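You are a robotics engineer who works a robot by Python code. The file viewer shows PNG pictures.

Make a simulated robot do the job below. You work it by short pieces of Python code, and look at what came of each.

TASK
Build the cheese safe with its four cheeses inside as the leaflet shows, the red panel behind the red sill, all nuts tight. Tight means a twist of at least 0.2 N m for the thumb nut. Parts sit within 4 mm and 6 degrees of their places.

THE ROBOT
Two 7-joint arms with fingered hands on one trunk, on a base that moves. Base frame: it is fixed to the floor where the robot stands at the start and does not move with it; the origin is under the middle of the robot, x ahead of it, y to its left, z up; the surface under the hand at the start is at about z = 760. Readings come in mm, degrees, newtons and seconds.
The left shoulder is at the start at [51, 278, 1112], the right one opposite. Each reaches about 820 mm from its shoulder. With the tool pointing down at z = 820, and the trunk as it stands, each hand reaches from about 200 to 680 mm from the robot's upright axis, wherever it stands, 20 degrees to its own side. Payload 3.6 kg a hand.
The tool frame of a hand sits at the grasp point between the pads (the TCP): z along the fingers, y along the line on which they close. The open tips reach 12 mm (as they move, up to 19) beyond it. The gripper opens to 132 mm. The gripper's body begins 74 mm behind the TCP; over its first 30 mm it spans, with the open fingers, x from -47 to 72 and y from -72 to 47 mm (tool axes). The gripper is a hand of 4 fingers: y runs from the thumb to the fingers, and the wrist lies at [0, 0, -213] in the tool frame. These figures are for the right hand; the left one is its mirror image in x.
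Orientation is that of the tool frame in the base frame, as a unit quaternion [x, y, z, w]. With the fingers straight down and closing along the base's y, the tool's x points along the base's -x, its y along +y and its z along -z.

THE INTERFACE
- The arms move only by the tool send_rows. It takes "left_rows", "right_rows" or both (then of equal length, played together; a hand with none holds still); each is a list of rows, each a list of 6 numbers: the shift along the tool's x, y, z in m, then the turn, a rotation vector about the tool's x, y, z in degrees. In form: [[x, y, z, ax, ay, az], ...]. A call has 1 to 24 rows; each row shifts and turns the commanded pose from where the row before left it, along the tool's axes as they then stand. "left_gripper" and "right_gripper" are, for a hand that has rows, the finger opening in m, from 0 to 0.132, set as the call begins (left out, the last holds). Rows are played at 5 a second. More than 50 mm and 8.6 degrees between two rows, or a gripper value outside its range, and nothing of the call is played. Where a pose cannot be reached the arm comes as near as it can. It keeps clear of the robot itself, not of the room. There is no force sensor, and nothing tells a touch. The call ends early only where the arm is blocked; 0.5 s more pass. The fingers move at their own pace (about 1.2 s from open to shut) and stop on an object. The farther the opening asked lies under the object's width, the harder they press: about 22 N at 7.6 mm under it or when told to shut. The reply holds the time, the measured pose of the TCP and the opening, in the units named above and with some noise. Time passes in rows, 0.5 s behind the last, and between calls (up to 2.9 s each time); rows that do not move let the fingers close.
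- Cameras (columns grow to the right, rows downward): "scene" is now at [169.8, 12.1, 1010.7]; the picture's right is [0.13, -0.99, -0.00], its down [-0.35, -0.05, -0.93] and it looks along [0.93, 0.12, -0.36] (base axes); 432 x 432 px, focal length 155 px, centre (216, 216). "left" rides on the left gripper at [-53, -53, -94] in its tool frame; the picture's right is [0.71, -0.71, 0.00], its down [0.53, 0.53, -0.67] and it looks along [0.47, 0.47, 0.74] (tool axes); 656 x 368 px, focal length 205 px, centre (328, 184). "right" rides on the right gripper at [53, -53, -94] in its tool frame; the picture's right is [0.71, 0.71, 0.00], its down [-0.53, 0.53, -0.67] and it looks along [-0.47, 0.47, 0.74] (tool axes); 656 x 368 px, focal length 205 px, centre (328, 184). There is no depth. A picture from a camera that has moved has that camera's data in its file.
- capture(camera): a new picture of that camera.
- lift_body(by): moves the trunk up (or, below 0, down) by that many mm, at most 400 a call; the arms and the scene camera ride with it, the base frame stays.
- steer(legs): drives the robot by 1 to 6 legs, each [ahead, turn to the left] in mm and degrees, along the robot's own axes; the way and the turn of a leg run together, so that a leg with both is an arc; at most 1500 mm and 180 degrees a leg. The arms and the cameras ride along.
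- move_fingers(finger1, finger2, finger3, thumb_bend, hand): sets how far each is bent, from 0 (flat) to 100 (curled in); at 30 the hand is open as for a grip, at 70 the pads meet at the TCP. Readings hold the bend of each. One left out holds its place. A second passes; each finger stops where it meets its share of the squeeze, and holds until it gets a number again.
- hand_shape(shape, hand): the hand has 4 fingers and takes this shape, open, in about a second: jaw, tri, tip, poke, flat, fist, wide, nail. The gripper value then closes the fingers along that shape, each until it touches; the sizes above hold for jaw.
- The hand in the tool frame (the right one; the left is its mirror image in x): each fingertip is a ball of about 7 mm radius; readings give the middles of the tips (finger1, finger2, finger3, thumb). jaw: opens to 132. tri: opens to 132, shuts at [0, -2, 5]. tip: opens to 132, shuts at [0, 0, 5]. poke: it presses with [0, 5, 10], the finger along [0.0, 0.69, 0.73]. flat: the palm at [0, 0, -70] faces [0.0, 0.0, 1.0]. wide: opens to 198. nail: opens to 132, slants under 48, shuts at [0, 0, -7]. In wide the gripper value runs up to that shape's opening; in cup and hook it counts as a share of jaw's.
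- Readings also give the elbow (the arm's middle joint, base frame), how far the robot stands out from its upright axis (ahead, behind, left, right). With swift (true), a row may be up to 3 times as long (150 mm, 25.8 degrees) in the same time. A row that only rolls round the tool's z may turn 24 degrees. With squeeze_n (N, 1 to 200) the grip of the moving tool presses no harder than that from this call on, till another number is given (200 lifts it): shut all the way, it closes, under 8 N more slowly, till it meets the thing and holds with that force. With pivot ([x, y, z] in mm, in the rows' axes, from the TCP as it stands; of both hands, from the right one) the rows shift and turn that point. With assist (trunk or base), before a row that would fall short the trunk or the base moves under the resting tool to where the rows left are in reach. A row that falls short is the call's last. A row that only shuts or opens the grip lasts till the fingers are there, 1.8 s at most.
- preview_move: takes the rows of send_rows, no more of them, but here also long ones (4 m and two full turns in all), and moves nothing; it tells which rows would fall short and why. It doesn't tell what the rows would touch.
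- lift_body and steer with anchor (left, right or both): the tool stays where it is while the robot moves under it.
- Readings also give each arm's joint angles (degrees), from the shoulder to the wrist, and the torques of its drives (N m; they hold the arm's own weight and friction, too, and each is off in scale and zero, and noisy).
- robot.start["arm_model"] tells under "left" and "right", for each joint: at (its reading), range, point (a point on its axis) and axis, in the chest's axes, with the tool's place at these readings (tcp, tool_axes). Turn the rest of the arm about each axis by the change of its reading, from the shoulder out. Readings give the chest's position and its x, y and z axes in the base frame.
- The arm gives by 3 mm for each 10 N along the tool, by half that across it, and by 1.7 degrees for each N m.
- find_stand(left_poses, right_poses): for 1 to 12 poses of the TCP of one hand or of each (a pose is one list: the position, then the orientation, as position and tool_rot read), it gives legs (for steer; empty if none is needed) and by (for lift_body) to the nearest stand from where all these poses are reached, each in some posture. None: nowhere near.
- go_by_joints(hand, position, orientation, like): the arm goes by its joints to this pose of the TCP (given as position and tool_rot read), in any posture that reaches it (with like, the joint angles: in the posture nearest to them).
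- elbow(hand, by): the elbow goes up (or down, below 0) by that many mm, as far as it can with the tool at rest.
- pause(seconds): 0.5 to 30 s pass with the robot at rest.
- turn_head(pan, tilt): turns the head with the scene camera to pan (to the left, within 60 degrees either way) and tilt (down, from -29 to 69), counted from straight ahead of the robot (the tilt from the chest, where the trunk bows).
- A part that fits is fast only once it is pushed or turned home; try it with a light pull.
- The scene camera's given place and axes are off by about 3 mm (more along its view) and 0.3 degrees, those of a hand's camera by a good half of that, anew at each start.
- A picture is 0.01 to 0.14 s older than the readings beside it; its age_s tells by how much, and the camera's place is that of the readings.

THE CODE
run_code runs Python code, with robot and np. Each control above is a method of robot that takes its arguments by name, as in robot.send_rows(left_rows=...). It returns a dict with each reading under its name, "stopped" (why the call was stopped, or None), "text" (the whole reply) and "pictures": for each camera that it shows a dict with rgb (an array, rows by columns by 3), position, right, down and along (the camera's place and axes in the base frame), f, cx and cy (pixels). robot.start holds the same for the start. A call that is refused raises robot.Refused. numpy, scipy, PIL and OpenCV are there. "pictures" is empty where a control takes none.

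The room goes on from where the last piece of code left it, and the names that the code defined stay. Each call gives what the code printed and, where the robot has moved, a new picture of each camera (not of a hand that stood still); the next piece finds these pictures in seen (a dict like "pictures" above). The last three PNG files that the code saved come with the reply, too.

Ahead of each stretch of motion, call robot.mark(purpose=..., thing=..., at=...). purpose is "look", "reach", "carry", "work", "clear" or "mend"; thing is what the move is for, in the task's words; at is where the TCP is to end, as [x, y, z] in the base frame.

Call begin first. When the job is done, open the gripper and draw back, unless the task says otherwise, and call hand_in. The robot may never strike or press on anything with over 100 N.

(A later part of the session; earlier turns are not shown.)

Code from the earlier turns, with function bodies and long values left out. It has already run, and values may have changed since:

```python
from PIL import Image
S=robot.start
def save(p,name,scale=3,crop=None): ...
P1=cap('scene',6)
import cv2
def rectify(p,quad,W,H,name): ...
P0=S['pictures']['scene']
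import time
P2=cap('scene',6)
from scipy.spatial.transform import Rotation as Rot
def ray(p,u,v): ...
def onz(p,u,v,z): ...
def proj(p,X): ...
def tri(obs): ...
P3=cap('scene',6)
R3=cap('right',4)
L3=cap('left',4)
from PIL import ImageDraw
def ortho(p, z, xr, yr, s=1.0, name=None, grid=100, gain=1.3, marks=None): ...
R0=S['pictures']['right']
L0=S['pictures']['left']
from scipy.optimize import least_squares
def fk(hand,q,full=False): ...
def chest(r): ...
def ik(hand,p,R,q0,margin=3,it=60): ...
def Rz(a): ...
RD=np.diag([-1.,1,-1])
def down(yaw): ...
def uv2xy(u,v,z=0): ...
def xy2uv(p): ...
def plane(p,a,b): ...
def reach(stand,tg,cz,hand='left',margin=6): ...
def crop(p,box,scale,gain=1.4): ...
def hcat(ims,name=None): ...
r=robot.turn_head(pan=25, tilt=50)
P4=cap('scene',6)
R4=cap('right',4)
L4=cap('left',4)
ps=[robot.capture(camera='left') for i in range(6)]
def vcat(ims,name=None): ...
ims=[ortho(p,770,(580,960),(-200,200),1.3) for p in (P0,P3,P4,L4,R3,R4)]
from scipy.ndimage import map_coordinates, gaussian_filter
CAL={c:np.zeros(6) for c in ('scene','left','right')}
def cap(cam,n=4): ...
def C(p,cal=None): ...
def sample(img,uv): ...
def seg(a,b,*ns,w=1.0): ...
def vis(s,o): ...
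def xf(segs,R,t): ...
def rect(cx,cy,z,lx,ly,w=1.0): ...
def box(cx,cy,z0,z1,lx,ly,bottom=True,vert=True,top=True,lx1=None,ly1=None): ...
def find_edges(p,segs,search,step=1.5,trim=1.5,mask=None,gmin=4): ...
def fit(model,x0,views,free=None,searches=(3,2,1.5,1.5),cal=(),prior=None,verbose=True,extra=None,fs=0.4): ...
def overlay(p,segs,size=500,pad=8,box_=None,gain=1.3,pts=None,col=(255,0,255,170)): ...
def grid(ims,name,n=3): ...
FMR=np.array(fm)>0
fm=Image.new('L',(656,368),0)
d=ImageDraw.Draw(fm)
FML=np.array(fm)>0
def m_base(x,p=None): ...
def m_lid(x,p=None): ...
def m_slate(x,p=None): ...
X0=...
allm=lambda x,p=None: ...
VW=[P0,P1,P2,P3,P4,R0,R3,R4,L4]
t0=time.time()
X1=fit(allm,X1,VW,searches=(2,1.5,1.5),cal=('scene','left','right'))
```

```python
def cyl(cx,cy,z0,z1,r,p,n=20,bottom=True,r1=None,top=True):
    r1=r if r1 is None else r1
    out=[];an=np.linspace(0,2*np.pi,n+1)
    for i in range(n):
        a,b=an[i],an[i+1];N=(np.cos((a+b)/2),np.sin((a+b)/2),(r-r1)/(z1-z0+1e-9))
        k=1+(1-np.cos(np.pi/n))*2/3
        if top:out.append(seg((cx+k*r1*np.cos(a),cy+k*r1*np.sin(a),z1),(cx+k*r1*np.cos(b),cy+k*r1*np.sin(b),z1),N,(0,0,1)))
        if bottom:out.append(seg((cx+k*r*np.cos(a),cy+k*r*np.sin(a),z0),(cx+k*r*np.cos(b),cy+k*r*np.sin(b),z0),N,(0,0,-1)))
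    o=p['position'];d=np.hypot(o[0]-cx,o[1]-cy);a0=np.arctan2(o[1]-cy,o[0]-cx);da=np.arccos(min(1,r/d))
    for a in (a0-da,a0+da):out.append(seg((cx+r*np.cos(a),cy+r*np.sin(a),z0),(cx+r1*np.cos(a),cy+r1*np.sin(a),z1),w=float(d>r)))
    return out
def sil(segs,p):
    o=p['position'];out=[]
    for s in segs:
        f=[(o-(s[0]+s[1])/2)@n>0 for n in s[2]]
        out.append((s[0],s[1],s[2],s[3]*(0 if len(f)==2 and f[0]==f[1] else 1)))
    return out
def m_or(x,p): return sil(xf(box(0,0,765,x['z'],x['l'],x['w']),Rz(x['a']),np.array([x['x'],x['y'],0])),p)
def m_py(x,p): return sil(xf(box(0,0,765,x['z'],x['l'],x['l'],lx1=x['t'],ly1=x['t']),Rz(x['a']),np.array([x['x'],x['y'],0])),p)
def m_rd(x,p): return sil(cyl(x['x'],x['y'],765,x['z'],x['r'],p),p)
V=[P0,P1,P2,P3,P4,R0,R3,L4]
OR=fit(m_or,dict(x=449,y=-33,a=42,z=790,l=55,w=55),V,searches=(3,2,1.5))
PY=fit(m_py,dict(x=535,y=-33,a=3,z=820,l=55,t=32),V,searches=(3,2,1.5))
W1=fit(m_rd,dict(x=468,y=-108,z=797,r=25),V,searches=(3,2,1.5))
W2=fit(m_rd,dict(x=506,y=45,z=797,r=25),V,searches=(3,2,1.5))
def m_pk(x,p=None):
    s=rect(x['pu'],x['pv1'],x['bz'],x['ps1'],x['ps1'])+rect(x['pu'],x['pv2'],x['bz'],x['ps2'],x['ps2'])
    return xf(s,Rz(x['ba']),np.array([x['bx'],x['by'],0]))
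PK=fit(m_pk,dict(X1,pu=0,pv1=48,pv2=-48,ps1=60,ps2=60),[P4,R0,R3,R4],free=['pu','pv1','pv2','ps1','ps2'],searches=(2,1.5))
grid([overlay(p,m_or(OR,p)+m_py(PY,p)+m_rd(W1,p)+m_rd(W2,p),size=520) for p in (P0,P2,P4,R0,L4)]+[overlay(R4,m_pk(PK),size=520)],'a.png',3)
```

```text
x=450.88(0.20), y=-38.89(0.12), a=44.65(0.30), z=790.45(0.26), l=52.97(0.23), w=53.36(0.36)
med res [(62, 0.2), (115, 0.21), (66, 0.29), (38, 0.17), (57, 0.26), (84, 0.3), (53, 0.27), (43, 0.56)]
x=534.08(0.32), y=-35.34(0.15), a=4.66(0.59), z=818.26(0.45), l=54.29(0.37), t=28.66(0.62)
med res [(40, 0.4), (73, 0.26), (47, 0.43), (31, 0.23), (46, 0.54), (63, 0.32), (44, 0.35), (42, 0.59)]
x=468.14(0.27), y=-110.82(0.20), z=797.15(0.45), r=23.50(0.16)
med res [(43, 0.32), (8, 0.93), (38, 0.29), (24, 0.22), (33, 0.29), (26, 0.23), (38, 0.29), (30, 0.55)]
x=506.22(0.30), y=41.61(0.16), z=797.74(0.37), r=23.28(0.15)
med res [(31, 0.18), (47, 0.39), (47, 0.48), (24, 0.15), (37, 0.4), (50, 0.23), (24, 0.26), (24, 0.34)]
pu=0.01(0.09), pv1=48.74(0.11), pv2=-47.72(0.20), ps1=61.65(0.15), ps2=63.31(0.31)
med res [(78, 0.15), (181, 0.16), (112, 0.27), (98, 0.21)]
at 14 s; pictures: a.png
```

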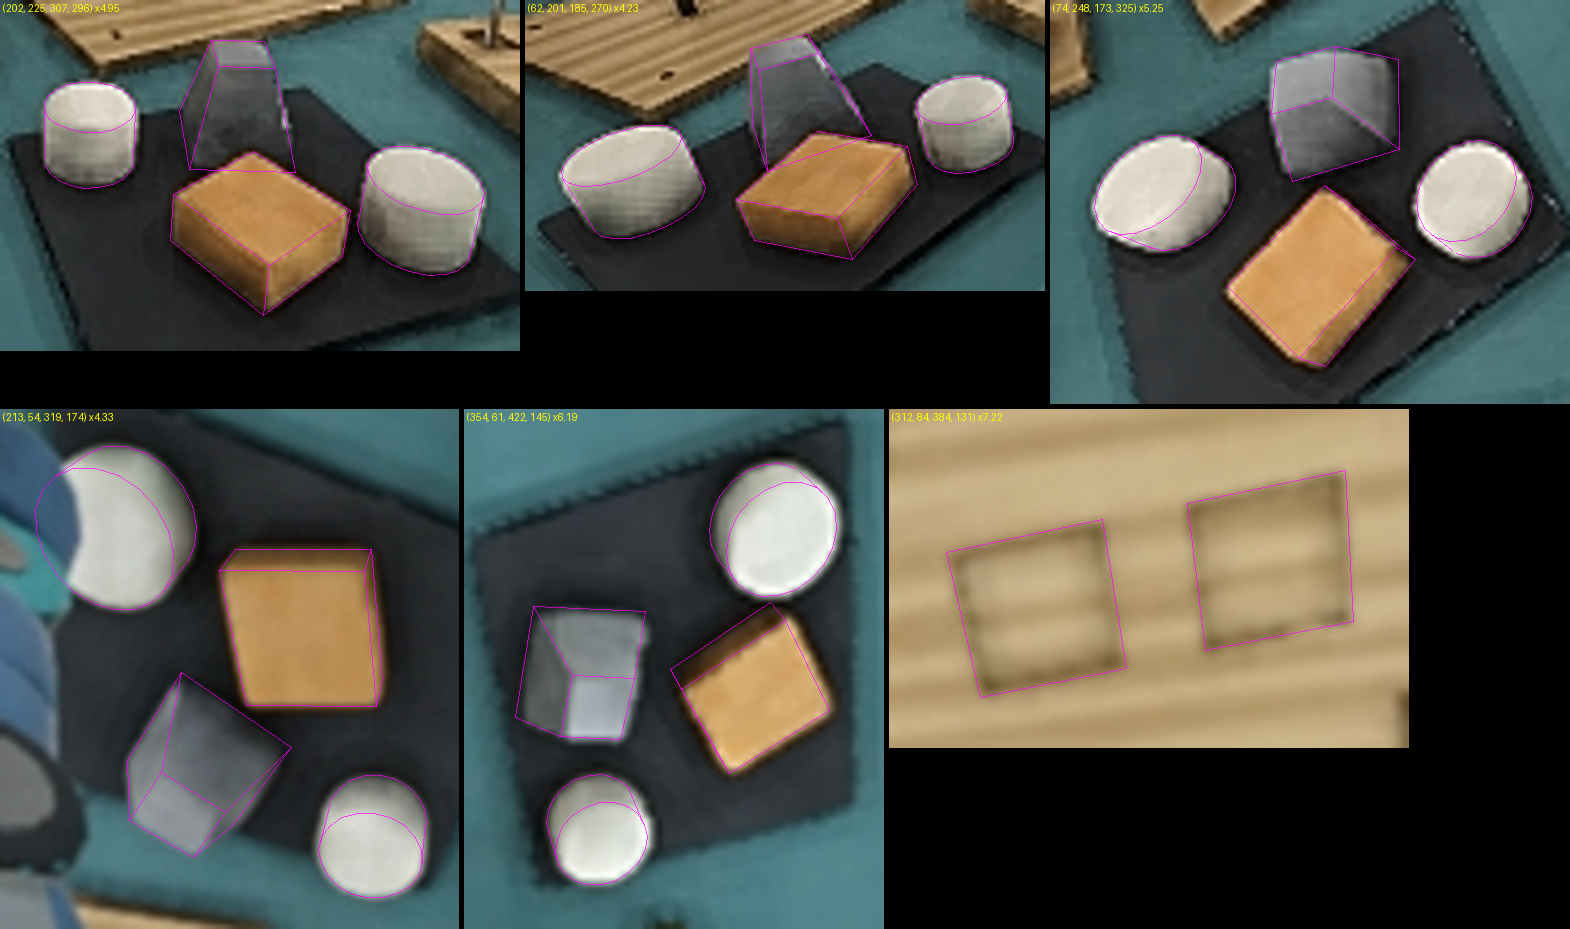

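```python
def pose(r,h): return np.array(r[h+'_position'],float),Rot.from_quat(r[h+'_tool_rot']).as_matrix()
for p,tp,q in ((L0,[403.0,312.3,1062.1],[0,1,0,0]),(L3,[402.0,312.6,1310.4],[0,1,0,-.001]),(L4,r['left_position'],r['left_tool_rot']),(R0,[354.1,-24.1,1045.6],[.001,1,-.001,0]),(R3,[352.8,-23.4,1294.2],[.001,1,-.001,-.001]),(R4,r['right_position'],r['right_tool_rot'])):
    R=Rot.from_quat(q).as_matrix();print(R.T@(p['position']-tp),np.round(R.T@p['along'],4).tolist())
print(r['left_position'],r['left_tool_rot'],type(r['left_tool_rot']))
ST={'r':r}
def mkpath(p0,R0_,wps,v=45,w=8.0,acc=18,blend=60,n=None):
    # wps: (pos,R or yaw or None[,speed cap for the segment[,blend]]) ; yaw is unwrapped
    P=[np.array(p0,float)];caps=[];bl=[];Rs=[R0_];rv=[]
    for wp in wps:
        P.append(np.array(wp[0],float));t=wp[1]
        if t is None: Rn=Rs[-1];d=np.zeros(3)
        elif isinstance(t,tuple): # (R, total yaw hint)
            Rn=t[0];d=('hint',t[1])
        else: Rn=t;d=Rot.from_matrix(Rn@Rs[-1].T).as_rotvec()
        Rs.append(Rn);rv.append(d);caps.append(wp[2] if len(wp)>2 and wp[2] else v);bl.append(wp[3] if len(wp)>3 else blend)
    m=len(wps);L=[np.linalg.norm(P[i+1]-P[i]) for i in range(m)]
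    def ori(s):
        i=min(int(s),m-1);f=s-i
        if isinstance(rv[i],tuple):
            h=rv[i][1];rest=Rot.from_matrix(Rz(-h)@Rs[i+1]@Rs[i].T).as_rotvec()
            return Rz(h*f)@Rot.from_rotvec(rest*f).as_matrix()@Rs[i]
        return Rot.from_rotvec(rv[i]*f).as_matrix()@Rs[i]
    def pos(s):
        i=min(int(s),m-1);f=s-i
        for j in (i,i+1):
            if 0<j<m and L[j-1]>1e-6 and L[j]>1e-6:
                b=min(bl[j-1],L[j-1]*.5,L[j]*.5);a0=j-b/L[j-1];a1=j+b/L[j]
                if b>0 and a0<=s<=a1:
                    t=0.5*(s-a0)/(j-a0) if s<j else 0.5+0.5*(s-j)/(a1-j)
                    A=P[j]+(P[j-1]-P[j])*b/L[j-1];B=P[j]+(P[j+1]-P[j])*b/L[j]
                    return (1-t)**2*A+2*t*(1-t)*P[j]+t*t*B
        return P[i]+(P[i+1]-P[i])*f
    N=100*m;ss=np.linspace(0,m,N+1);PP=np.array([pos(s) for s in ss]);RR=Rot.from_matrix([ori(s) for s in ss])
    dp=np.linalg.norm(np.diff(PP,axis=0),axis=1);dr=np.degrees((RR[1:]*RR[:-1].inv()).magnitude())
    cp=np.repeat(caps,100).astype(float);ds=np.maximum(np.maximum(dp,dr*v/w),1e-6)
    vm=ds/np.maximum(np.maximum(dp/cp,dr/w),1e-9);vm=np.minimum(vm,v)
    vv=np.r_[0,np.minimum(vm[1:],vm[:-1]),0]
    for i in range(N):vv[i+1]=min(vv[i+1],np.sqrt(vv[i]**2+2*acc*ds[i]))
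    for i in range(N-1,-1,-1):vv[i]=min(vv[i],np.sqrt(vv[i+1]**2+2*acc*ds[i]))
    T=np.r_[0,np.cumsum(ds/np.maximum((vv[1:]+vv[:-1])/2,1e-6))]
    k=max(1,int(np.ceil(T[-1]-0.05)),n or 0)
    sk=np.interp(np.arange(1,k+1)/k*T[-1],T,ss)
    return [(pos(s),ori(s)) for s in sk]
def torows(p0,R0_,path):
    rows=[]
    for p,R in path:
        rows.append(list(R0_.T@(p-p0)/1000)+list(np.degrees(Rot.from_matrix(R0_.T@R).as_rotvec())));p0,R0_=p,R
    return [[round(float(a),6) for a in row] for row in rows]
def simq(h,path,r=None):
    r=r or ST['r'];cp,cR=chest(r);q=np.array(r[h+'_joint angles']);out=[]
    for p,R in path:
        q,e=ik(h,cR.T@(p-cp),cR.T@R,q,margin=0.5);_,_,pts,_=fk(h,q,True);out.append((q,e,cp+pts@cR.T))
    return out
def bpt(a,b,z=0): return Rz(BASE['ba'])@np.array([a,b,0.])+[BASE['bx'],BASE['by'],z]
BASE=dict(X1)
# right hand: camera pose that watches the safe from the front
def toolforcam(hand,cpos,look,roll=0):
    al=np.array(look,float)-cpos;al/=np.linalg.norm(al);up=np.array([0,0,1.]);rt=np.cross(up,al);rt/=np.linalg.norm(rt);dn=np.cross(al,rt)
    p=R0 if hand=='right' else L0;Rc=RD.T@np.array([p['right'],p['down'],p['along']]).T
    Rw=np.array([rt,dn,al]).T@Rz(roll);R=Rw@Rc.T;U,_,Vt=np.linalg.svd(R);R=U@Vt
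    return cpos-R@np.array([53 if hand=='right' else -53,-53,-94]),R
pr,Rr=toolforcam('right',uv2xy(85,-590,1075),uv2xy(437,-527,1000))
print(xy2uv(pr),Rr)
pathR=mkpath(*pose(r,'right'),[(pr,Rr)])
pathL=mkpath(*pose(r,'left'),[([PY['x'],PY['y'],1050],down(4.7)),([PY['x'],PY['y'],880],None)],blend=120)
for h,pa in (('right',pathR),('left',pathL)):
    o=simq(h,pa);print(len(pa),o[-1][0],o[-1][1],o[-1][2][3])
    print(robot.preview_move(**{h+'_rows':torows(*pose(r,h),pa)}))
```

```text
[-55.2 -52.4 -92.1] [0.4728, 0.4723, 0.7438]
[-55.1 -53.  -93.8] [0.4726, 0.4722, 0.7441]
[-54.2 -52.2 -94.2] [0.4708, 0.4716, 0.7457]
[ 53.8 -54.  -92.8] [-0.4725, 0.4743, 0.7429]
[ 52.9 -54.9 -94.8] [-0.472, 0.4739, 0.7435]
[ 52.5 -54.2 -92.4] [-0.4714, 0.4734, 0.7441]
[690.2, -174.6, 1311.2] [0.325, 0.946, 0.001, -0.001] <class 'list'>
[ 199.2 -569.4 1043.4] [[-0.9  0.1  0.5]
 [ 0.3  0.9  0.3]
 [-0.4  0.4 -0.8]]
9 [ 37.3  50.7 -57.1 130.3  53.1 -61.  -35.9] 0.2388172463279732 [  47.1 -687.6 1196.4]
{'stopped': None, 'text': 'every row is in reach\nright fingertips at the last pose, as now bent (base frame): [[333.0, -434.0, 1010.0], [403.0, -391.0, 1070.0], [457.0, -478.0, 1071.0], [387.0, -522.0, 1010.0]]', 'every row is in reach': '', 'right fingertips at the last pose, as now bent (base frame)': [[333.0, -434.0, 1010.0], [403.0, -391.0, 1070.0], [457.0, -478.0, 1071.0], [387.0, -522.0, 1010.0]], 'pictures': {}}
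14 [ -19.2   39.   -21.2  128.2 -152.9   92.6  -15.3] 0.14378027991263623 [ 422.8  231.7 1105.8]
{'stopped': None, 'text': 'left hand would fall short: row 7, 8, 9, 10 (row 7: joint 4, 6 at its end (1 is at the shoulder); short by 31.0 mm and 4.0 degrees; another posture of the arm reaches the last pose; with assist the robot looks for a place from which the rows are in reach)\nleft fingertips at the last pose, as now bent (base frame): [[606.0, -30.0, 877.0], [527.0, 37.0, 876.0], [461.0, -42.0, 877.0], [539.0, -109.0, 877.0]]', 'left hand would fall short': 'row 7, 8, 9, 10 (row 7: joint 4, 6 at its end (1 is at the shoulder); short by 31.0 mm and 4.0 degrees; another posture of the arm reaches the last pose; with assist the robot looks for a place from which the rows are in reach)', 'left fingertips at the last pose, as now bent (base frame)': [[606.0, -30.0, 877.0], [527.0, 37.0, 876.0], [461.0, -42.0, 877.0], [539.0, -109.0, 877.0]], 'pictures': {}}
at 14 s; pictures: scene
```

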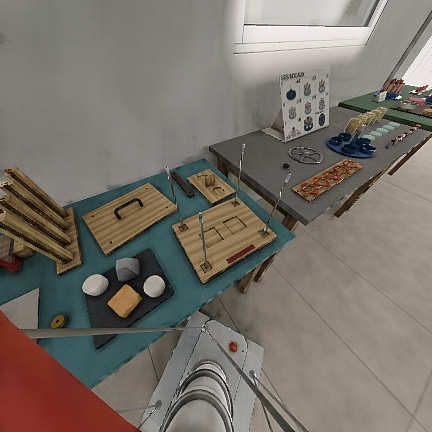

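```python
rec=[]
for i in range(5):
    q=robot.pause(seconds=0.5);c=cap('left',1);s=cap('scene',1);rec.append((q,c,s))
    print(q['clock'],q['left_position'],q['left_tool_rot'],q['right_position'],q['chest position'],q['robot x, y, heading'],c['position'],np.round(c['along'],4).tolist(),s['position'],np.round(s['along'],4).tolist())
    print('   shift',np.round(cv2.phaseCorrelate(np.float32(L4['rgb'][:200,230:430].mean(2)),np.float32(c['rgb'][:200,230:430].mean(2)))[0],2).tolist(),q['left_joint angles'])
ST['r']=r=q
print(L4['position'],L4['along'].tolist(),P4['position'],P4['along'].tolist())
```

```text
14.8 [690.5, -175.1, 1311.1] [0.325, 0.946, 0.001, -0.001] [444.6, -410.9, 1295.3] [181.8, -174.3, 1345.2] [181.1, -175.8, -38.0] [ 701.3 -249.8 1405.1] [-0.0822, 0.6635, -0.7437] [ 315.5 -238.1 1217.9] [0.6268, -0.1443, -0.7657]
   shift [0.01, 0.06] [73.6, 70.0, -38.5, 108.1, -76.2, 115.2, -32.1]
15.4 [690.5, -176.1, 1312.4] [0.325, 0.946, 0.001, -0.001] [444.9, -410.0, 1295.0] [181.8, -174.2, 1345.2] [181.2, -175.8, -38.1] [ 702.1 -250.8 1404.2] [-0.0824, 0.6654, -0.7419] [ 315.5 -238.2 1217.9] [0.6267, -0.1449, -0.7657]
   shift [0.02, 0.2] [73.6, 70.0, -38.5, 108.1, -76.2, 115.2, -32.1]
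15.9 [690.6, -176.1, 1312.4] [0.325, 0.946, 0.001, -0.001] [444.9, -410.1, 1295.0] [181.8, -174.2, 1345.2] [181.2, -175.7, -38.1] [ 702.1 -250.9 1404.2] [-0.0823, 0.6653, -0.742] [ 315.5 -238.2 1217.9] [0.6267, -0.1449, -0.7657]
   shift [0.02, 0.22] [73.6, 70.0, -38.5, 108.1, -76.2, 115.2, -32.1]
16.4 [690.6, -176.2, 1312.4] [0.325, 0.946, 0.001, -0.001] [444.9, -410.1, 1295.0] [181.8, -174.2, 1345.2] [181.2, -175.7, -38.1] [ 702.1 -250.9 1404.1] [-0.0823, 0.6654, -0.742] [ 315.5 -238.2 1217.9] [0.6267, -0.1449, -0.7657]
   shift [0.02, 0.28] [73.6, 70.0, -38.5, 108.1, -76.2, 115.2, -32.1]
16.9 [690.6, -176.2, 1312.4] [0.325, 0.946, 0.001, -0.001] [444.9, -410.1, 1295.0] [181.8, -174.2, 1345.2] [181.2, -175.7, -38.1] [ 702.1 -251.  1404.2] [-0.0822, 0.6653, -0.742] [ 315.5 -238.2 1217.9] [0.6267, -0.145, -0.7657]
   shift [0.02, 0.27] [73.6, 70.0, -38.5, 108.1, -76.2, 115.2, -32.1]
[ 701.  -249.3 1405.2] [-0.0825, 0.6633, -0.7439] [ 315.3 -237.8 1218. ] [0.6271, -0.1441, -0.7655]
at 17 s; pictures: scene
```

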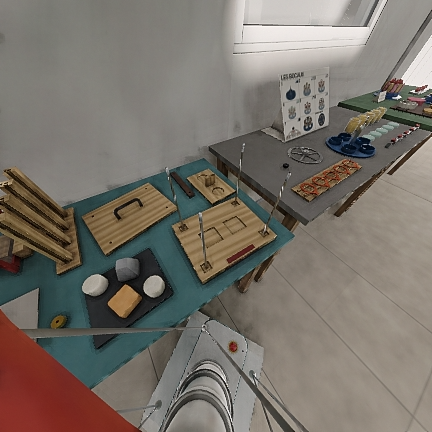

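```python
def fit(model,x0,views,free=None,searches=(3,2,1.5,1.5),cal=(),prior=None,verbose=True,fs=0.35,vfree=True,vs=(0.7,0.1),store=False,sig=1.0,gmin=4,ret=False):
    x=dict(x0);free=list(x0.keys() if free is None else free);nf=len(free);nc=6*len(cal);nv=len(views)
    D=[np.array(p.get('d',np.zeros(6)),float) for p in views];cl={k:v.copy() for k,v in CAL.items()}
    def cam(j):
        p=views[j];q={k:v for k,v in p.items() if k!='d'};q['cor']=False;return C(q,{p['cam']:cl[p['cam']]+D[j]})
    for p in views: p.setdefault('_s',gaussian_filter(np.asarray(p['rgb'],np.float32),(0.5,0.5,0)))
    n=nf+nc+(6*nv if vfree else 0)
    for se in searches:
        E=[find_edges(cam(j),model(x,views[j]),se,gmin=gmin) for j in range(nv)]
        for it in range(4):
            H=np.zeros((n,n));g=np.zeros(n);stats=[]
            for j,e in enumerate(E):
                if not len(e):stats.append((0,0));continue
                pc=cam(j);i=e[:,0].astype(int)
                def XX(y):
                    sg=model(y,views[j]);A=np.array([s[0] for s in sg]);B=np.array([s[1] for s in sg]);return A[i]+(B[i]-A[i])*e[:,1:2]
                X=XX(x);Rc=np.array([pc['right'],pc['down'],pc['along']]);Xc=(X-pc['position'])@Rc.T;f=pc['f']
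                res=((proj(pc,X)-e[:,2:4])*e[:,4:6]).sum(1)
                dc=np.c_[e[:,4]*f/Xc[:,2],e[:,5]*f/Xc[:,2],-(e[:,4]*Xc[:,0]+e[:,5]*Xc[:,1])*f/Xc[:,2]**2]
                J=np.zeros((len(e),n))
                if it==0:
                    dX=[]
                    for k in free:
                        y=dict(x);y[k]+=0.01;dX.append((XX(y)-X)/0.01)
                    views[j]['_dX']=dX
                for k in range(nf):J[:,k]=((views[j]['_dX'][k]@Rc.T)*dc).sum(1)
                Jc=np.c_[-dc,np.radians(np.cross(dc,Xc))]
                if views[j]['cam'] in cal:
                    o=nf+6*list(cal).index(views[j]['cam']);J[:,o:o+6]=Jc
                if vfree:J[:,nf+nc+6*j:nf+nc+6*j+6]=Jc
                s_=fs if se<=2 else 1.0
                w=e[:,6]**2/(1+(res/s_)**2)/sig**2
                H+=J.T@(J*w[:,None]);g+=J.T@(w*res);stats.append((len(e),round(float(np.median(abs(res))),2)))
            pv=[(x[k]-x0[k]) for k in free];ps=[(prior or {}).get(k,30) for k in free]
            for k in cal:pv+=list(cl[k]);ps+=list(np.array([2.5,2.5,3.5,.3,.3,.3])*(1 if k=='scene' else .6))
            if vfree:
                for j in range(nv):
                    v_=views[j].get('vs',vs);pv+=list(D[j]);ps+=[v_[0]]*3+[v_[1]]*3
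            ps=np.array(ps);H+=np.diag(1/ps**2);g+=np.array(pv)/ps**2
            dz=-np.linalg.solve(H,g)
            for k in range(nf):x[free[k]]+=dz[k]
            for m,k in enumerate(cal):cl[k]=cl[k]+dz[nf+6*m:nf+6*m+6]
            if vfree:
                for j in range(nv):D[j]=D[j]+dz[nf+nc+6*j:nf+nc+6*j+6]
    sd=np.sqrt(np.diag(np.linalg.inv(H)))
    if store:
        for k in cal:CAL[k]=cl[k]
        for j in range(nv):views[j]['d']=D[j]
    if verbose:
        print(', '.join(f'{k}={x[k]:.2f}({sd[i]:.2f})' for i,k in enumerate(free)));print('  res',stats)
        for m,k in enumerate(cal):print(' ',k,np.round(cl[k],2).tolist(),np.round(sd[nf+6*m:nf+6*m+6],2).tolist())
        if verbose>1:
            for j in range(nv):print('   view',j,views[j]['cam'],np.round(D[j],2).tolist())
    return {k:float(v) for k,v in x.items()}
def C(p,cal=None):
    if p.get('cor'): return p
    c=(cal or CAL)[p['cam']]+p.get('d',0)
    R=np.array([p['right'],p['down'],p['along']]).T
    U,_,Vt=np.linalg.svd(R);R=U@Vt
    q=dict(p);q['position']=p['position']+R@c[:3]
    R=R@Rot.from_rotvec(np.radians(c[3:])).as_matrix()
    q['right'],q['down'],q['along']=R.T;q['cor']=True
    return q
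def m_base(x,p=None):
    s=box(0,0,760,x['bz'],x['bl'],x['bw'],bottom=False,vert=False)
    s+=rect(x['su'],0,x['bz']+0.3,x['sl'],x['sw'])
    return xf(s,Rz(x['ba']),np.array([x['bx'],x['by'],0]))
allm=lambda x,p=None:m_base(x)+m_lid(x)
X2=fit(allm,X1,VW,free=['bx','by','ba','bz','bl','bw','su','sl','sw','lx','ly','la','lz','ll','lw'],searches=(2,1.5,1.5),cal=('scene','left','right'),store=True,verbose=2)
BASE=dict(X2)
# clearance check
def segdist(P,a,b):
    d=b-a;t=np.clip((P-a)@d/max(d@d,1e-9),0,1);return np.linalg.norm(P-(a+t[:,None]*d),axis=1)
def handpts(h,p,R,pts,tipr=73):
    sx=-1 if h=='left' else 1;L=[]
    for dx,dy in ((1,0),(0,1),(-1,0),(0,-1)):
        for f in np.linspace(0,1,5):
            rr=38+(max(tipr,30)-38)*min(1,f*1.3);L.append((dx*rr,dy*rr,-85+92*f,11,'finger'))
        L.append((dx*tipr,dy*tipr,8,8,'tip'))
    for z in (-95,-125,-155):L.append((0,0,z,48,'palm'))
    for z in (-185,-213):L.append((0,0,z,42,'wrist'))
    L+=[(sx*55,-55,-100,22,'camera'),(sx*50,-50,-125,18,'camera')]
    P=[p+R@np.array(l[:3]) for l in L];rad=[l[3] for l in L];nm=[l[4] for l in L]
    if pts is not None:
        for f in np.linspace(0.1,1,8):P.append(pts[5]+(pts[3]-pts[5])*f);rad.append(45+15*f);nm.append('forearm')
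        for f in np.linspace(0.2,1,5):P.append(pts[3]+(pts[1]-pts[3])*f);rad.append(62);nm.append('upper')
    return np.array(P),np.array(rad),nm
CORN={'FL':(-80,110),'BL':(80,110),'BR':(80,-110),'FR':(-80,-110)}
OBS={k:(bpt(a,b,780),bpt(a,b,1021),3) for k,(a,b) in CORN.items()}
for i in range(4):
    c=np.array([614,156.6])+np.array([177,73.4])*i/3;OBS['post%d'%i]=(np.r_[c,760],np.r_[c,960],18)
OBS['leaftop']=(np.array([503,197,1025.]),np.array([354,582,1026.]),4);OBS['leafside']=(np.array([503,197,1025.]),np.array([363,143,764.]),4)
for k,v in (('red',45),('blue',115),('g1',185),('g2',255)):
    OBS[k]=(uv2xy(660,v,968),uv2xy(855,v,968),6)
def check(h,path,tipr=73,skip=(),show=True,r=None):
    o=simq(h,path,r);best={}
    for k,((p,R),(q,e,pts)) in enumerate(zip(path,o)):
        P,rad,nm=handpts(h,p,R,pts,tipr)
        for n_,(a,b,rr) in OBS.items():
            if n_ in skip:continue
            d=segdist(P,a,b)-rad-rr;i=d.argmin()
            if d[i]<best.get(n_,(40,))[0]:best[n_]=(round(float(d[i])),nm[i],k)
    if show:print(h,len(path),'rows; ik err',round(max(e for _,e,_ in o),1),'end q',o[-1][0],'elbow',o[-1][2][3],'near',best)
    return best
CMD={h:pose(r,h) for h in ('left','right')}
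CMD['left']=(np.array([690.7,-175.8,1311.3]),down(-37.95))
def plan(h,wps,tipr=73,skip=(),**kw):
    pa=mkpath(*CMD[h],wps,**kw);check(h,pa,tipr,skip)
    rows=torows(*CMD[h],pa)
    if len(rows)<=24:
        t=robot.preview_move(**{h+'_rows':rows})['text'].split('\n')[0]
        print('  preview:',t)
    return pa
pathR=plan('right',[(pr,Rr)])
pathL=plan('left',[([680,-70,1040],down(-10)),([PY['x']+20,PY['y'],905],down(4.7)),([PY['x'],PY['y'],870],None)],blend=120)
```

```text
bx=599.59(1.37), by=-330.48(1.31), ba=18.77(0.13), bz=785.78(1.53), bl=221.85(0.62), bw=280.90(0.71), su=-98.76(0.39), sl=14.51(0.50), sw=101.57(1.85), lx=772.31(1.80), ly=-9.60(1.49), la=32.84(0.14), lz=770.54(1.61), ll=222.14(0.81), lw=281.40(0.80)
  res [(368, 0.1), (182, 0.15), (316, 0.08), (299, 0.09), (378, 0.09), (269, 0.1), (199, 0.11), (346, 0.12), (328, 0.08)]
  scene [1.59, -1.5, -0.96, -0.3, 0.02, -0.19] [1.12, 1.38, 1.15, 0.09, 0.11, 0.08]
  left [0.13, 0.4, -0.44, -0.01, 0.04, -0.01] [1.32, 1.31, 1.52, 0.13, 0.14, 0.13]
  right [-0.45, -0.34, 1.9, 0.02, -0.07, 0.07] [1.08, 1.21, 1.25, 0.11, 0.1, 0.1]
   view 0 scene [-0.06, -0.04, -0.03, -0.0, -0.02, -0.01]
   view 1 scene [-0.13, -0.04, 0.04, -0.0, -0.02, -0.01]
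   view 2 scene [0.1, 0.04, -0.03, -0.02, -0.01, 0.03]
   view 3 scene [-0.03, 0.07, -0.08, -0.02, 0.02, -0.01]
   view 4 scene [0.25, -0.14, 0.05, 0.01, 0.02, -0.02]
   view 5 right [-0.2, 0.07, 0.06, -0.0, -0.03, -0.03]
   view 6 right [-0.06, -0.01, 0.13, -0.02, -0.04, 0.05]
   view 7 right [0.17, -0.13, 0.02, 0.03, 0.05, 0.01]
   view 8 left [0.03, 0.09, -0.05, -0.0, 0.01, -0.0]
right 9 rows; ik err 0.2 end q [ 37.4  50.6 -57.2 130.3  53.1 -61.  -35.9] elbow [  47.1 -687.5 1196.4] near {}
  preview: every row is in reach
left 14 rows; ik err 0.2 end q [   8.1   66.6  -61.3  127.8 -143.9   70.    17.9] elbow [ 577.5  224.2 1203.5] near {}
  preview: every row is in reach
at 17 s; pictures: scene
```

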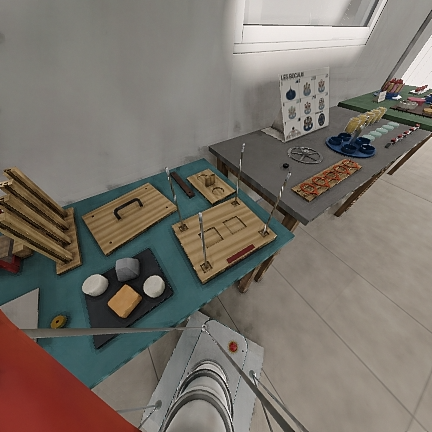

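```python
LOG=[]
def brief(r,hs=('left',)):
    for h in hs:
        p,R=pose(r,h);e=p-CMD[h][0];er=np.degrees(Rot.from_matrix(R@CMD[h][1].T).as_rotvec())
        print(f"t={r['clock']} {h} pos",p,'yaw %.2f'%(np.degrees(np.arctan2(R[1,1],R[0,1]))-90),'err',e,np.round(er,2).tolist(),'gap',r[h+'_finger_gap'],'stopped',r['stopped'])
        print('   q',r[h+'_joint angles'],'elbow',r[h+'_elbow'],'chest',r['chest position'],'tq',r[h+'_joint torques'])
def run(left=None,right=None,lg=None,rg=None,quiet=False,**kw):
    n=max(len(left or []),len(right or []));ch=int(np.ceil(n/24));sz=int(np.ceil(n/ch))
    for c in range(ch):
        a=dict(kw);new={}
        for h,pa,g in (('left',left,lg),('right',right,rg)):
            if pa is None:continue
            pa=list(pa)+[pa[-1]]*(n-len(pa));part=pa[c*sz:(c+1)*sz]
            a[h+'_rows']=torows(*CMD[h],part);new[h]=part[-1]
            if g is not None and c==0:a[h+'_gripper']=g/1000
        r=robot.send_rows(**a);ST['r']=r;CMD.update(new)
        for h in new:LOG.append((h,r['clock'],CMD[h],pose(r,h),r[h+'_joint angles'],r[h+'_joint torques']))
        extra=[l for l in r['text'].split('\n') if l.split(':')[0] not in S and l.split(':')[0]!='']
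        if extra:print('EXTRA',extra)
        if r['stopped']:print('STOPPED',r['stopped']);break
    if not quiet:brief(r,list(new))
    return r
robot.mark(purpose="reach", thing="grey pyramid cheese", at=[PY['x'],PY['y'],800])
pathR=mkpath(*CMD['right'],[(pr,Rr)],n=len(pathL))
r=run(pathL,pathR,lg=84)
print(r['left_fingertips'],r['left_bend'])
L5=cap('left');R5=cap('right');P5=cap('scene')
save(L5,'a.png',2);save(R5,'b.png',2);save(P5,'c.png',2.5)
```

```text
EXTRA ["left joints allow a turn about the tool's z of: [250.0, -200.0]", "right joints allow a turn about the tool's z of: [260.0, -260.0]"]
t=20.8 left pos [533.1 -35.6 873.9] yaw 4.47 err [-1.  -0.3  3.9] [0.34, 0.01, -0.23] gap 84.4 stopped None
   q [13.6, 69.1, -67.8, 129.0, -143.2, 68.0, 21.8] elbow [597.5, 219.4, 1217.6] chest [181.4, -173.9, 1344.9] tq [4.5, 7.56, 4.44, 4.1, -0.23, 0.07, 0.03]
t=20.8 right pos [ 391.2 -458.3 1044.3] yaw -6.99 err [-1.2 -0.1  0.9] [-0.21, 0.01, 0.35] gap 131.9 stopped None
   q [46.5, 54.6, -67.3, 131.0, 52.5, -54.2, -29.1] elbow [62.1, -702.9, 1236.5] chest [181.4, -173.9, 1344.9] tq [9.45, 4.13, 3.76, 0.86, -0.08, 0.34, -0.09]
[[-49.3, -0.3, 5.2], [-0.2, 47.8, 4.9], [48.3, 0.1, 4.5], [0.2, -48.6, 6.2]] [45.0, 45.0, 45.0, 45.0]
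at 21 s; pictures: scene, right, left, a.png, b.png, c.png
```

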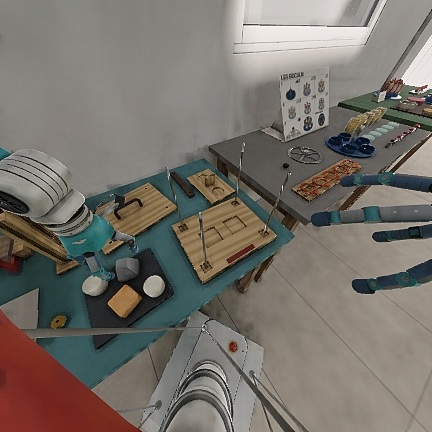

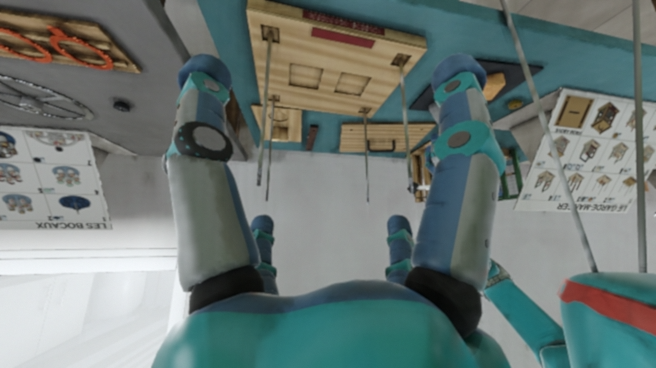

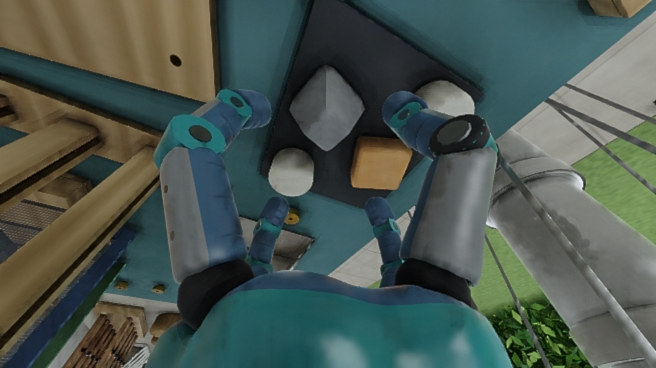

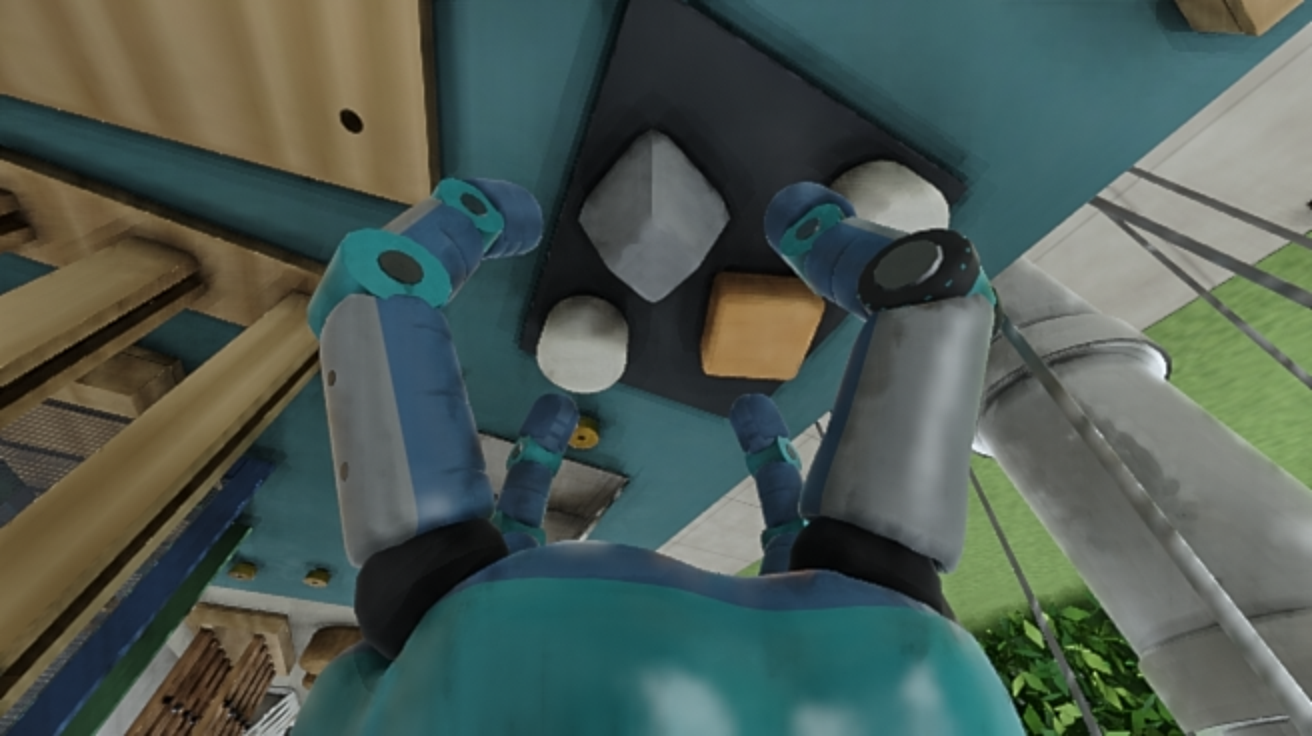

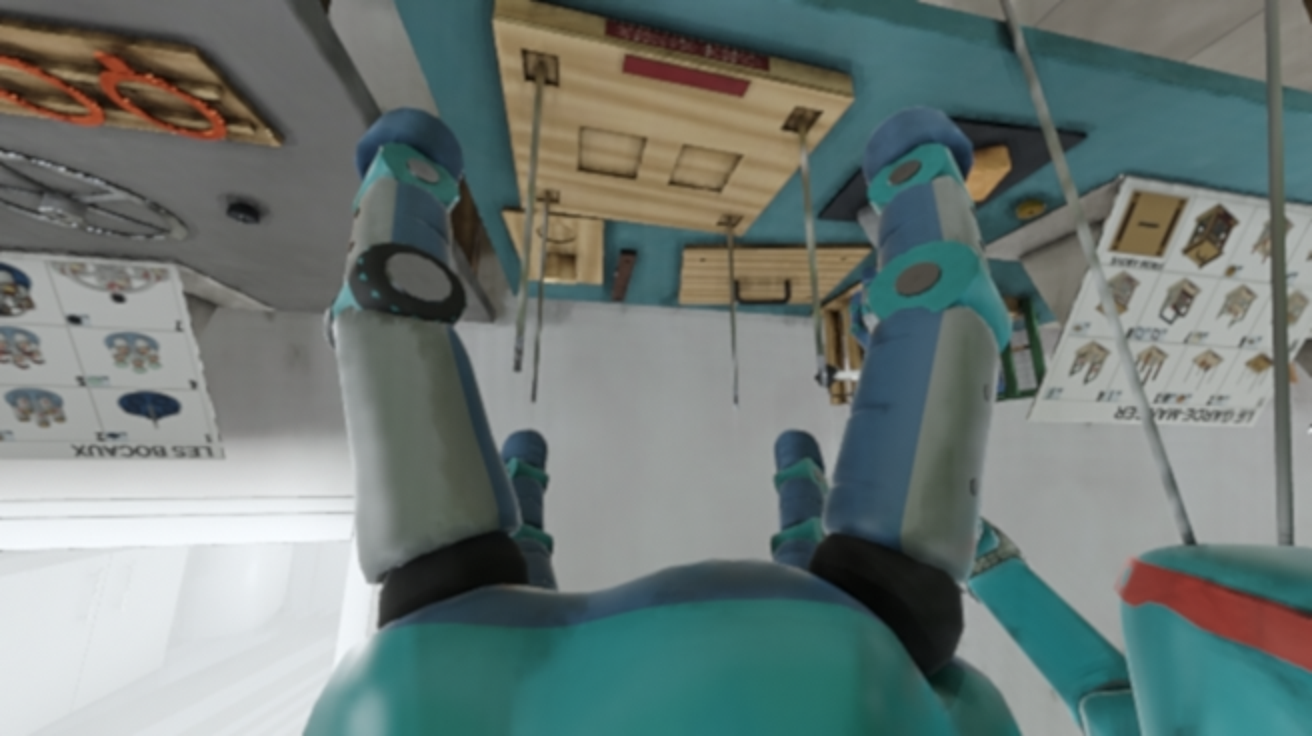

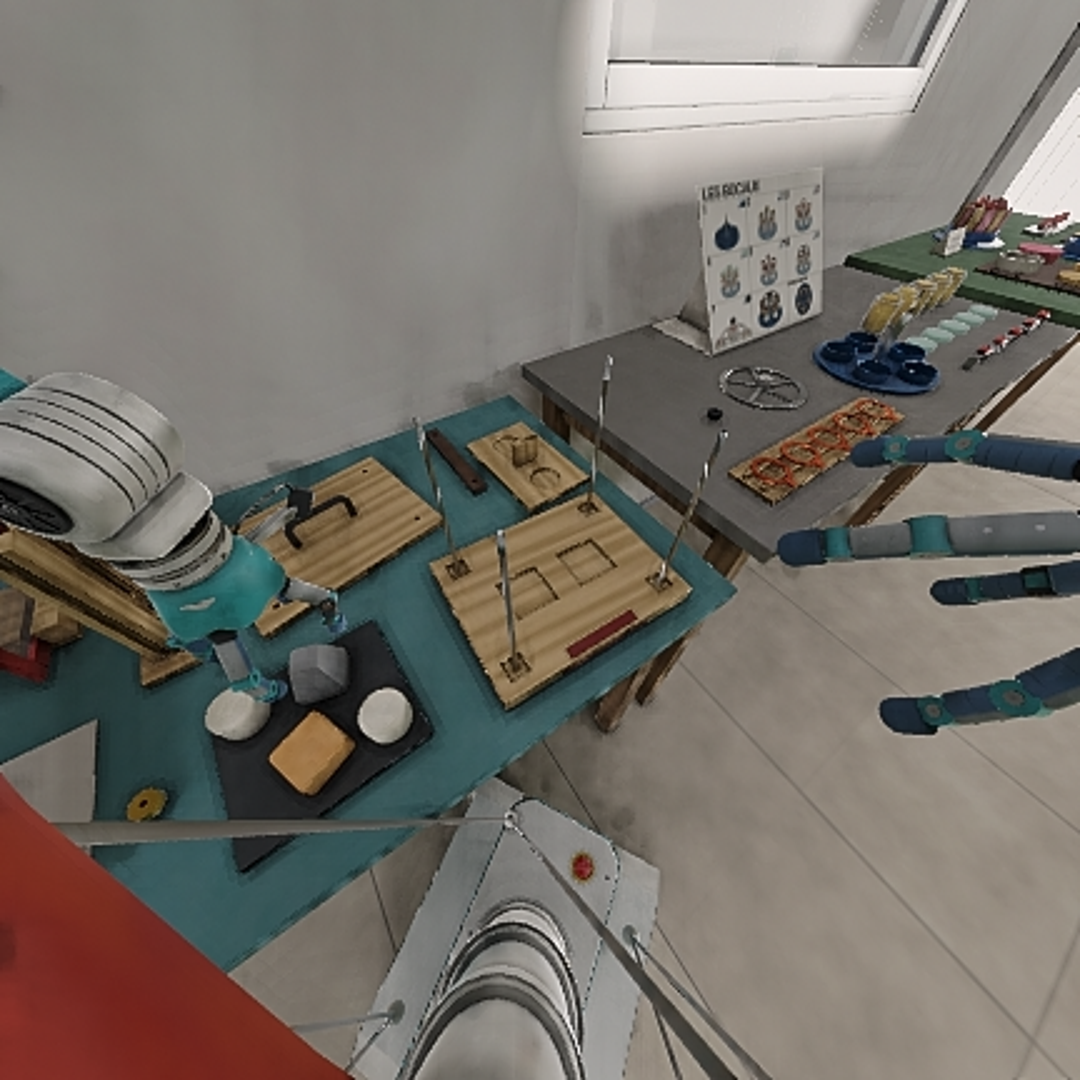

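```python
R5['mask']=FMR
def fingermask(p,grow=3):
    a=np.asarray(p['rgb'],np.float32);hsv=cv2.cvtColor(a/255,cv2.COLOR_RGB2HSV)
    m=(hsv[...,0]>205)&(hsv[...,0]<235)&(hsv[...,1]>0.35)
    m=cv2.morphologyEx(m.astype(np.uint8),cv2.MORPH_OPEN,np.ones((3,3),np.uint8))
    m=cv2.dilate(m,np.ones((2*grow+1,2*grow+1),np.uint8))>0
    base=(FML if p['cam']=='left' else FMR).copy();base[:110]=False
    return m|base
L5['mask']=fingermask(L5)
V=[P0,P1,P2,P3,P4,R0,R3,L4,L5]
def sub(x,pre):return {k[len(pre):]:v for k,v in x.items() if k.startswith(pre)}
def pre(x,pre_):return {pre_+k:v for k,v in x.items()}
def m_or(x,p): return sil(xf(box(0,0,x['z0'],x['z'],x['l'],x['w']),Rz(x['a']),np.array([x['x'],x['y'],0])),p)
def m_py(x,p): return sil(xf(box(0,0,x['z0'],x['z'],x['l'],x['l'],lx1=x['t'],ly1=x['t']),Rz(x['a']),np.array([x['x'],x['y'],0])),p)
def m_rd(x,p): return sil(cyl(x['x'],x['y'],x['z0'],x['z'],x['r'],p),p)
def m_ch(x,p): return m_or(dict(sub(x,'o_'),z0=x['z0']),p)+m_py(dict(sub(x,'p_'),z0=x['z0']),p)+m_rd(dict(sub(x,'1_'),z0=x['z0']),p)+m_rd(dict(sub(x,'2_'),z0=x['z0']),p)
CH={**pre(OR,'o_'),**pre(PY,'p_'),**pre(W1,'1_'),**pre(W2,'2_'),'z0':766}
for k in CH:
    if k.endswith('_x'):CH[k]+=1
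    if k.endswith('_y'):CH[k]+=2.5
XA=fit(lambda x,p:allm(x)+m_ch(x,p),{**X2,**CH},V+[R4,R5],free=['bx','by','ba','bz','lx','ly','la','lz']+list(CH),searches=(3,2,1.5),cal=('scene','left','right'),store=True,verbose=2)
hcat([overlay(L5,m_ch(XA,L5)+m_lid(XA),size=900,box_=(150,0,500,230)),overlay(R5,m_base(XA),size=600)],'a.png')
pL,RL=pose(r,'left')
for nm,uv,ax in (('knuckle',(200,133),0),('distal',(238,102),0)):
    d=RL.T@ray(L5,*uv);o=RL.T@(L5['position']-pL);print(nm,[o+d*(t-o[1])/d[1] for t in (-9,)],[o+d*(t-o[0])/d[0] for t in (-9,)])
```

```text
bx=599.95(0.75), by=-331.44(0.93), ba=18.77(0.11), bz=786.07(0.92), lx=772.81(0.82), ly=-10.69(1.09), la=32.85(0.12), lz=770.60(0.97), o_x=450.49(0.76), o_y=-37.54(0.80), o_a=44.99(0.38), o_z=793.01(0.96), o_l=54.19(0.31), o_w=54.36(0.36), p_x=534.12(0.79), p_y=-33.33(0.86), p_a=5.41(0.45), p_z=822.48(1.15), p_l=54.41(0.31), p_t=26.58(0.74), 1_x=468.18(0.77), 1_y=-109.43(0.83), 1_z=799.44(1.08), 1_r=23.92(0.17), 2_x=506.22(0.82), 2_y=42.90(0.85), 2_z=799.46(1.01), 2_r=23.95(0.16), z0=770.48(0.95)
  res [(545, 0.13), (425, 0.17), (514, 0.11), (415, 0.09), (555, 0.1), (486, 0.14), (361, 0.18), (457, 0.11), (463, 0.16), (347, 0.13), (532, 0.16)]
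  scene [1.74, -3.13, -0.74, -0.41, 0.08, -0.17] [0.78, 1.06, 0.83, 0.08, 0.09, 0.07]
  left [0.5, -0.14, -0.14, 0.02, -0.03, -0.09] [0.94, 0.99, 1.08, 0.12, 0.11, 0.1]
  right [0.01, -1.44, 1.4, 0.0, -0.14, -0.03] [0.87, 0.95, 0.9, 0.08, 0.08, 0.08]
   view 0 scene [-0.14, -0.08, 0.05, -0.01, -0.01, 0.01]
   view 1 scene [-0.13, -0.19, 0.2, -0.03, -0.02, 0.02]
   view 2 scene [0.11, 0.02, 0.13, -0.02, 0.0, 0.0]
   view 3 scene [-0.04, 0.08, -0.16, -0.01, 0.02, -0.01]
   view 4 scene [0.34, -0.08, -0.24, 0.01, 0.02, -0.04]
   view 5 right [-0.31, 0.06, -0.22, -0.0, -0.04, -0.06]
   view 6 right [0.04, -0.08, 0.03, -0.02, -0.02, 0.03]
   view 7 left [0.19, 0.04, -0.19, 0.02, 0.01, 0.03]
   view 8 left [-0.09, -0.07, 0.17, -0.02, -0.01, -0.06]
   view 9 right [0.1, 0.22, 0.13, -0.05, 0.02, 0.03]
   view 10 right [0.17, -0.51, 0.21, 0.08, -0.0, -0.01]
knuckle [array([-60.3,  -9. , -42.8])] [array([  -9. , -430.8, -534. ])]
distal [array([-58.4,  -9. , -16.5])] [array([   -9. ,  -657.3, -1163.5])]
at 21 s; pictures: a.png
```

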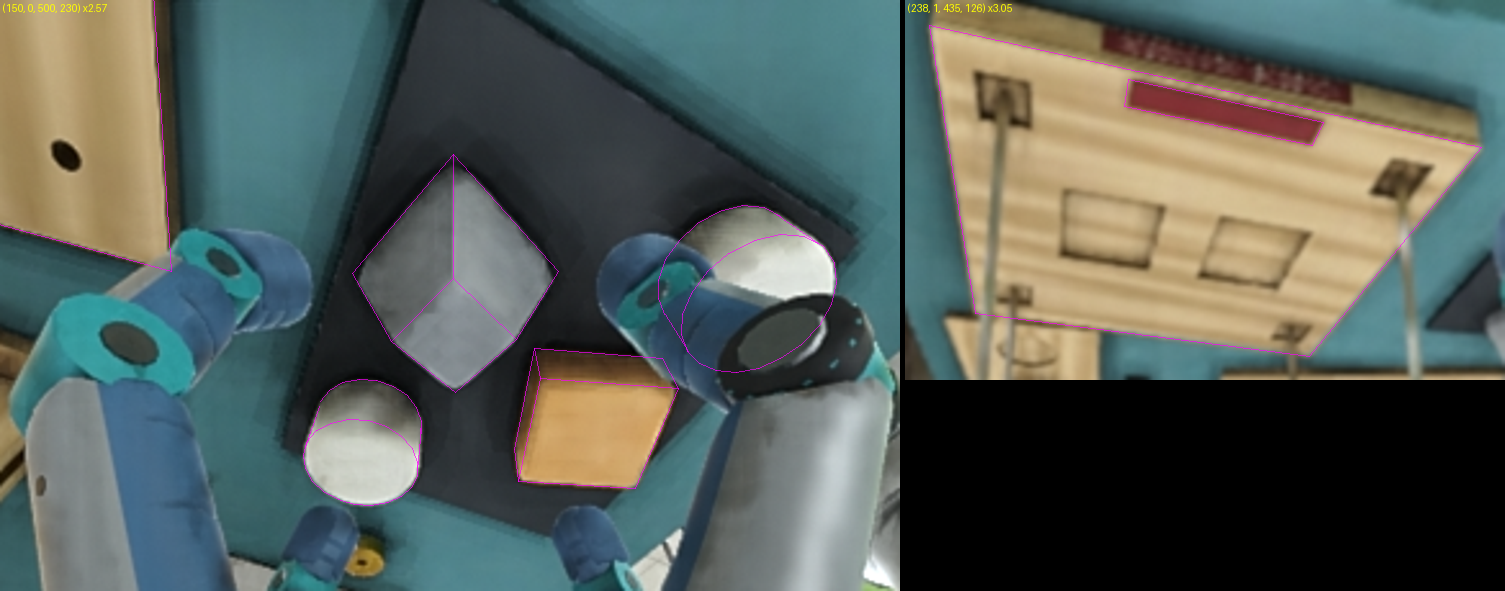

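```python
BASE=dict(XA)
def handpts(h,p,R,pts,tipr=73):
    sx=-1 if h=='left' else 1;L=[]
    for dx,dy in ((1,0),(0,1),(-1,0),(0,-1)):
        for rr,z in ((38,-85),(50,-64),(61,-43),((61+tipr)/2+4,-18)):L.append((dx*rr,dy*rr,z,11,'finger'))
        L.append((dx*tipr,dy*tipr,5,8,'tip'))
    for z in (-95,-125,-155):L.append((0,0,z,48,'palm'))
    for z in (-185,-213):L.append((0,0,z,50,'wrist'))
    L+=[(sx*55,-55,-100,22,'camera'),(sx*50,-50,-125,18,'camera')]
    P=[p+R@np.array(l[:3]) for l in L];rad=[l[3] for l in L];nm=[l[4] for l in L]
    if pts is not None:
        for f in np.linspace(0.1,1,8):P.append(pts[5]+(pts[3]-pts[5])*f);rad.append(48+12*f);nm.append('forearm')
        for f in np.linspace(0.2,1,5):P.append(pts[3]+(pts[1]-pts[3])*f);rad.append(62);nm.append('upper')
    return np.array(P),np.array(rad),nm
def hold(h,n=1): return [CMD[h]]*n
pa=plan('left',[([534.6,-33.3,807],down(5.5))],tipr=38,v=30,acc=12)
r=run(pa,lg=62)
print(r['left_fingertips'])
r=run(hold('left'),lg=0,squeeze_n=10)
print(r['left_fingertips'],r['left_bend'])
L6=cap('left');save(L6,'a.png',2)
```

```text
left 5 rows; ik err 0.2 end q [  11.4   61.6  -70.3  115.3 -147.7   61.2   19.6] elbow [ 578.1  203.7 1180.4] near {}
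  preview: every row is in reach
EXTRA ["left joints allow a turn about the tool's z of: [250.0, -200.0]"]
t=22.2 left pos [533.  -32.1 807.9] yaw 5.50 err [-1.6  1.2  0.9] [-0.01, 0.23, 0.0] gap 62.0 stopped None
   q [10.6, 61.9, -69.8, 115.9, -147.6, 61.2, 19.3] elbow [574.3, 210.1, 1183.9] chest [181.4, -174.0, 1344.9] tq [4.51, 7.0, 4.25, 4.35, -0.22, 0.03, 0.01]
[[-38.9, -0.3, 5.2], [-0.2, 38.0, 5.0], [38.6, 0.7, 5.2], [-0.7, -36.7, 5.1]]
EXTRA ["left joints allow a turn about the tool's z of: [250.0, -200.0]"]
t=23.7 left pos [532.8 -32.4 808.9] yaw 5.50 err [-1.8  0.9  1.9] [-0.01, 0.23, 0.0] gap 38.8 stopped None
   q [10.7, 62.0, -69.8, 116.1, -147.6, 61.3, 19.4] elbow [575.4, 205.7, 1183.5] chest [181.4, -173.9, 1344.9] tq [3.92, 7.17, 4.12, 4.04, -0.18, -0.04, 0.0]
[[-26.2, 0.1, 5.5], [0.2, 24.8, 5.3], [25.4, -0.4, 6.8], [-0.3, -26.4, 5.3]] [58.0, 59.0, 59.0, 58.0]
at 24 s; pictures: scene, left, a.png
```

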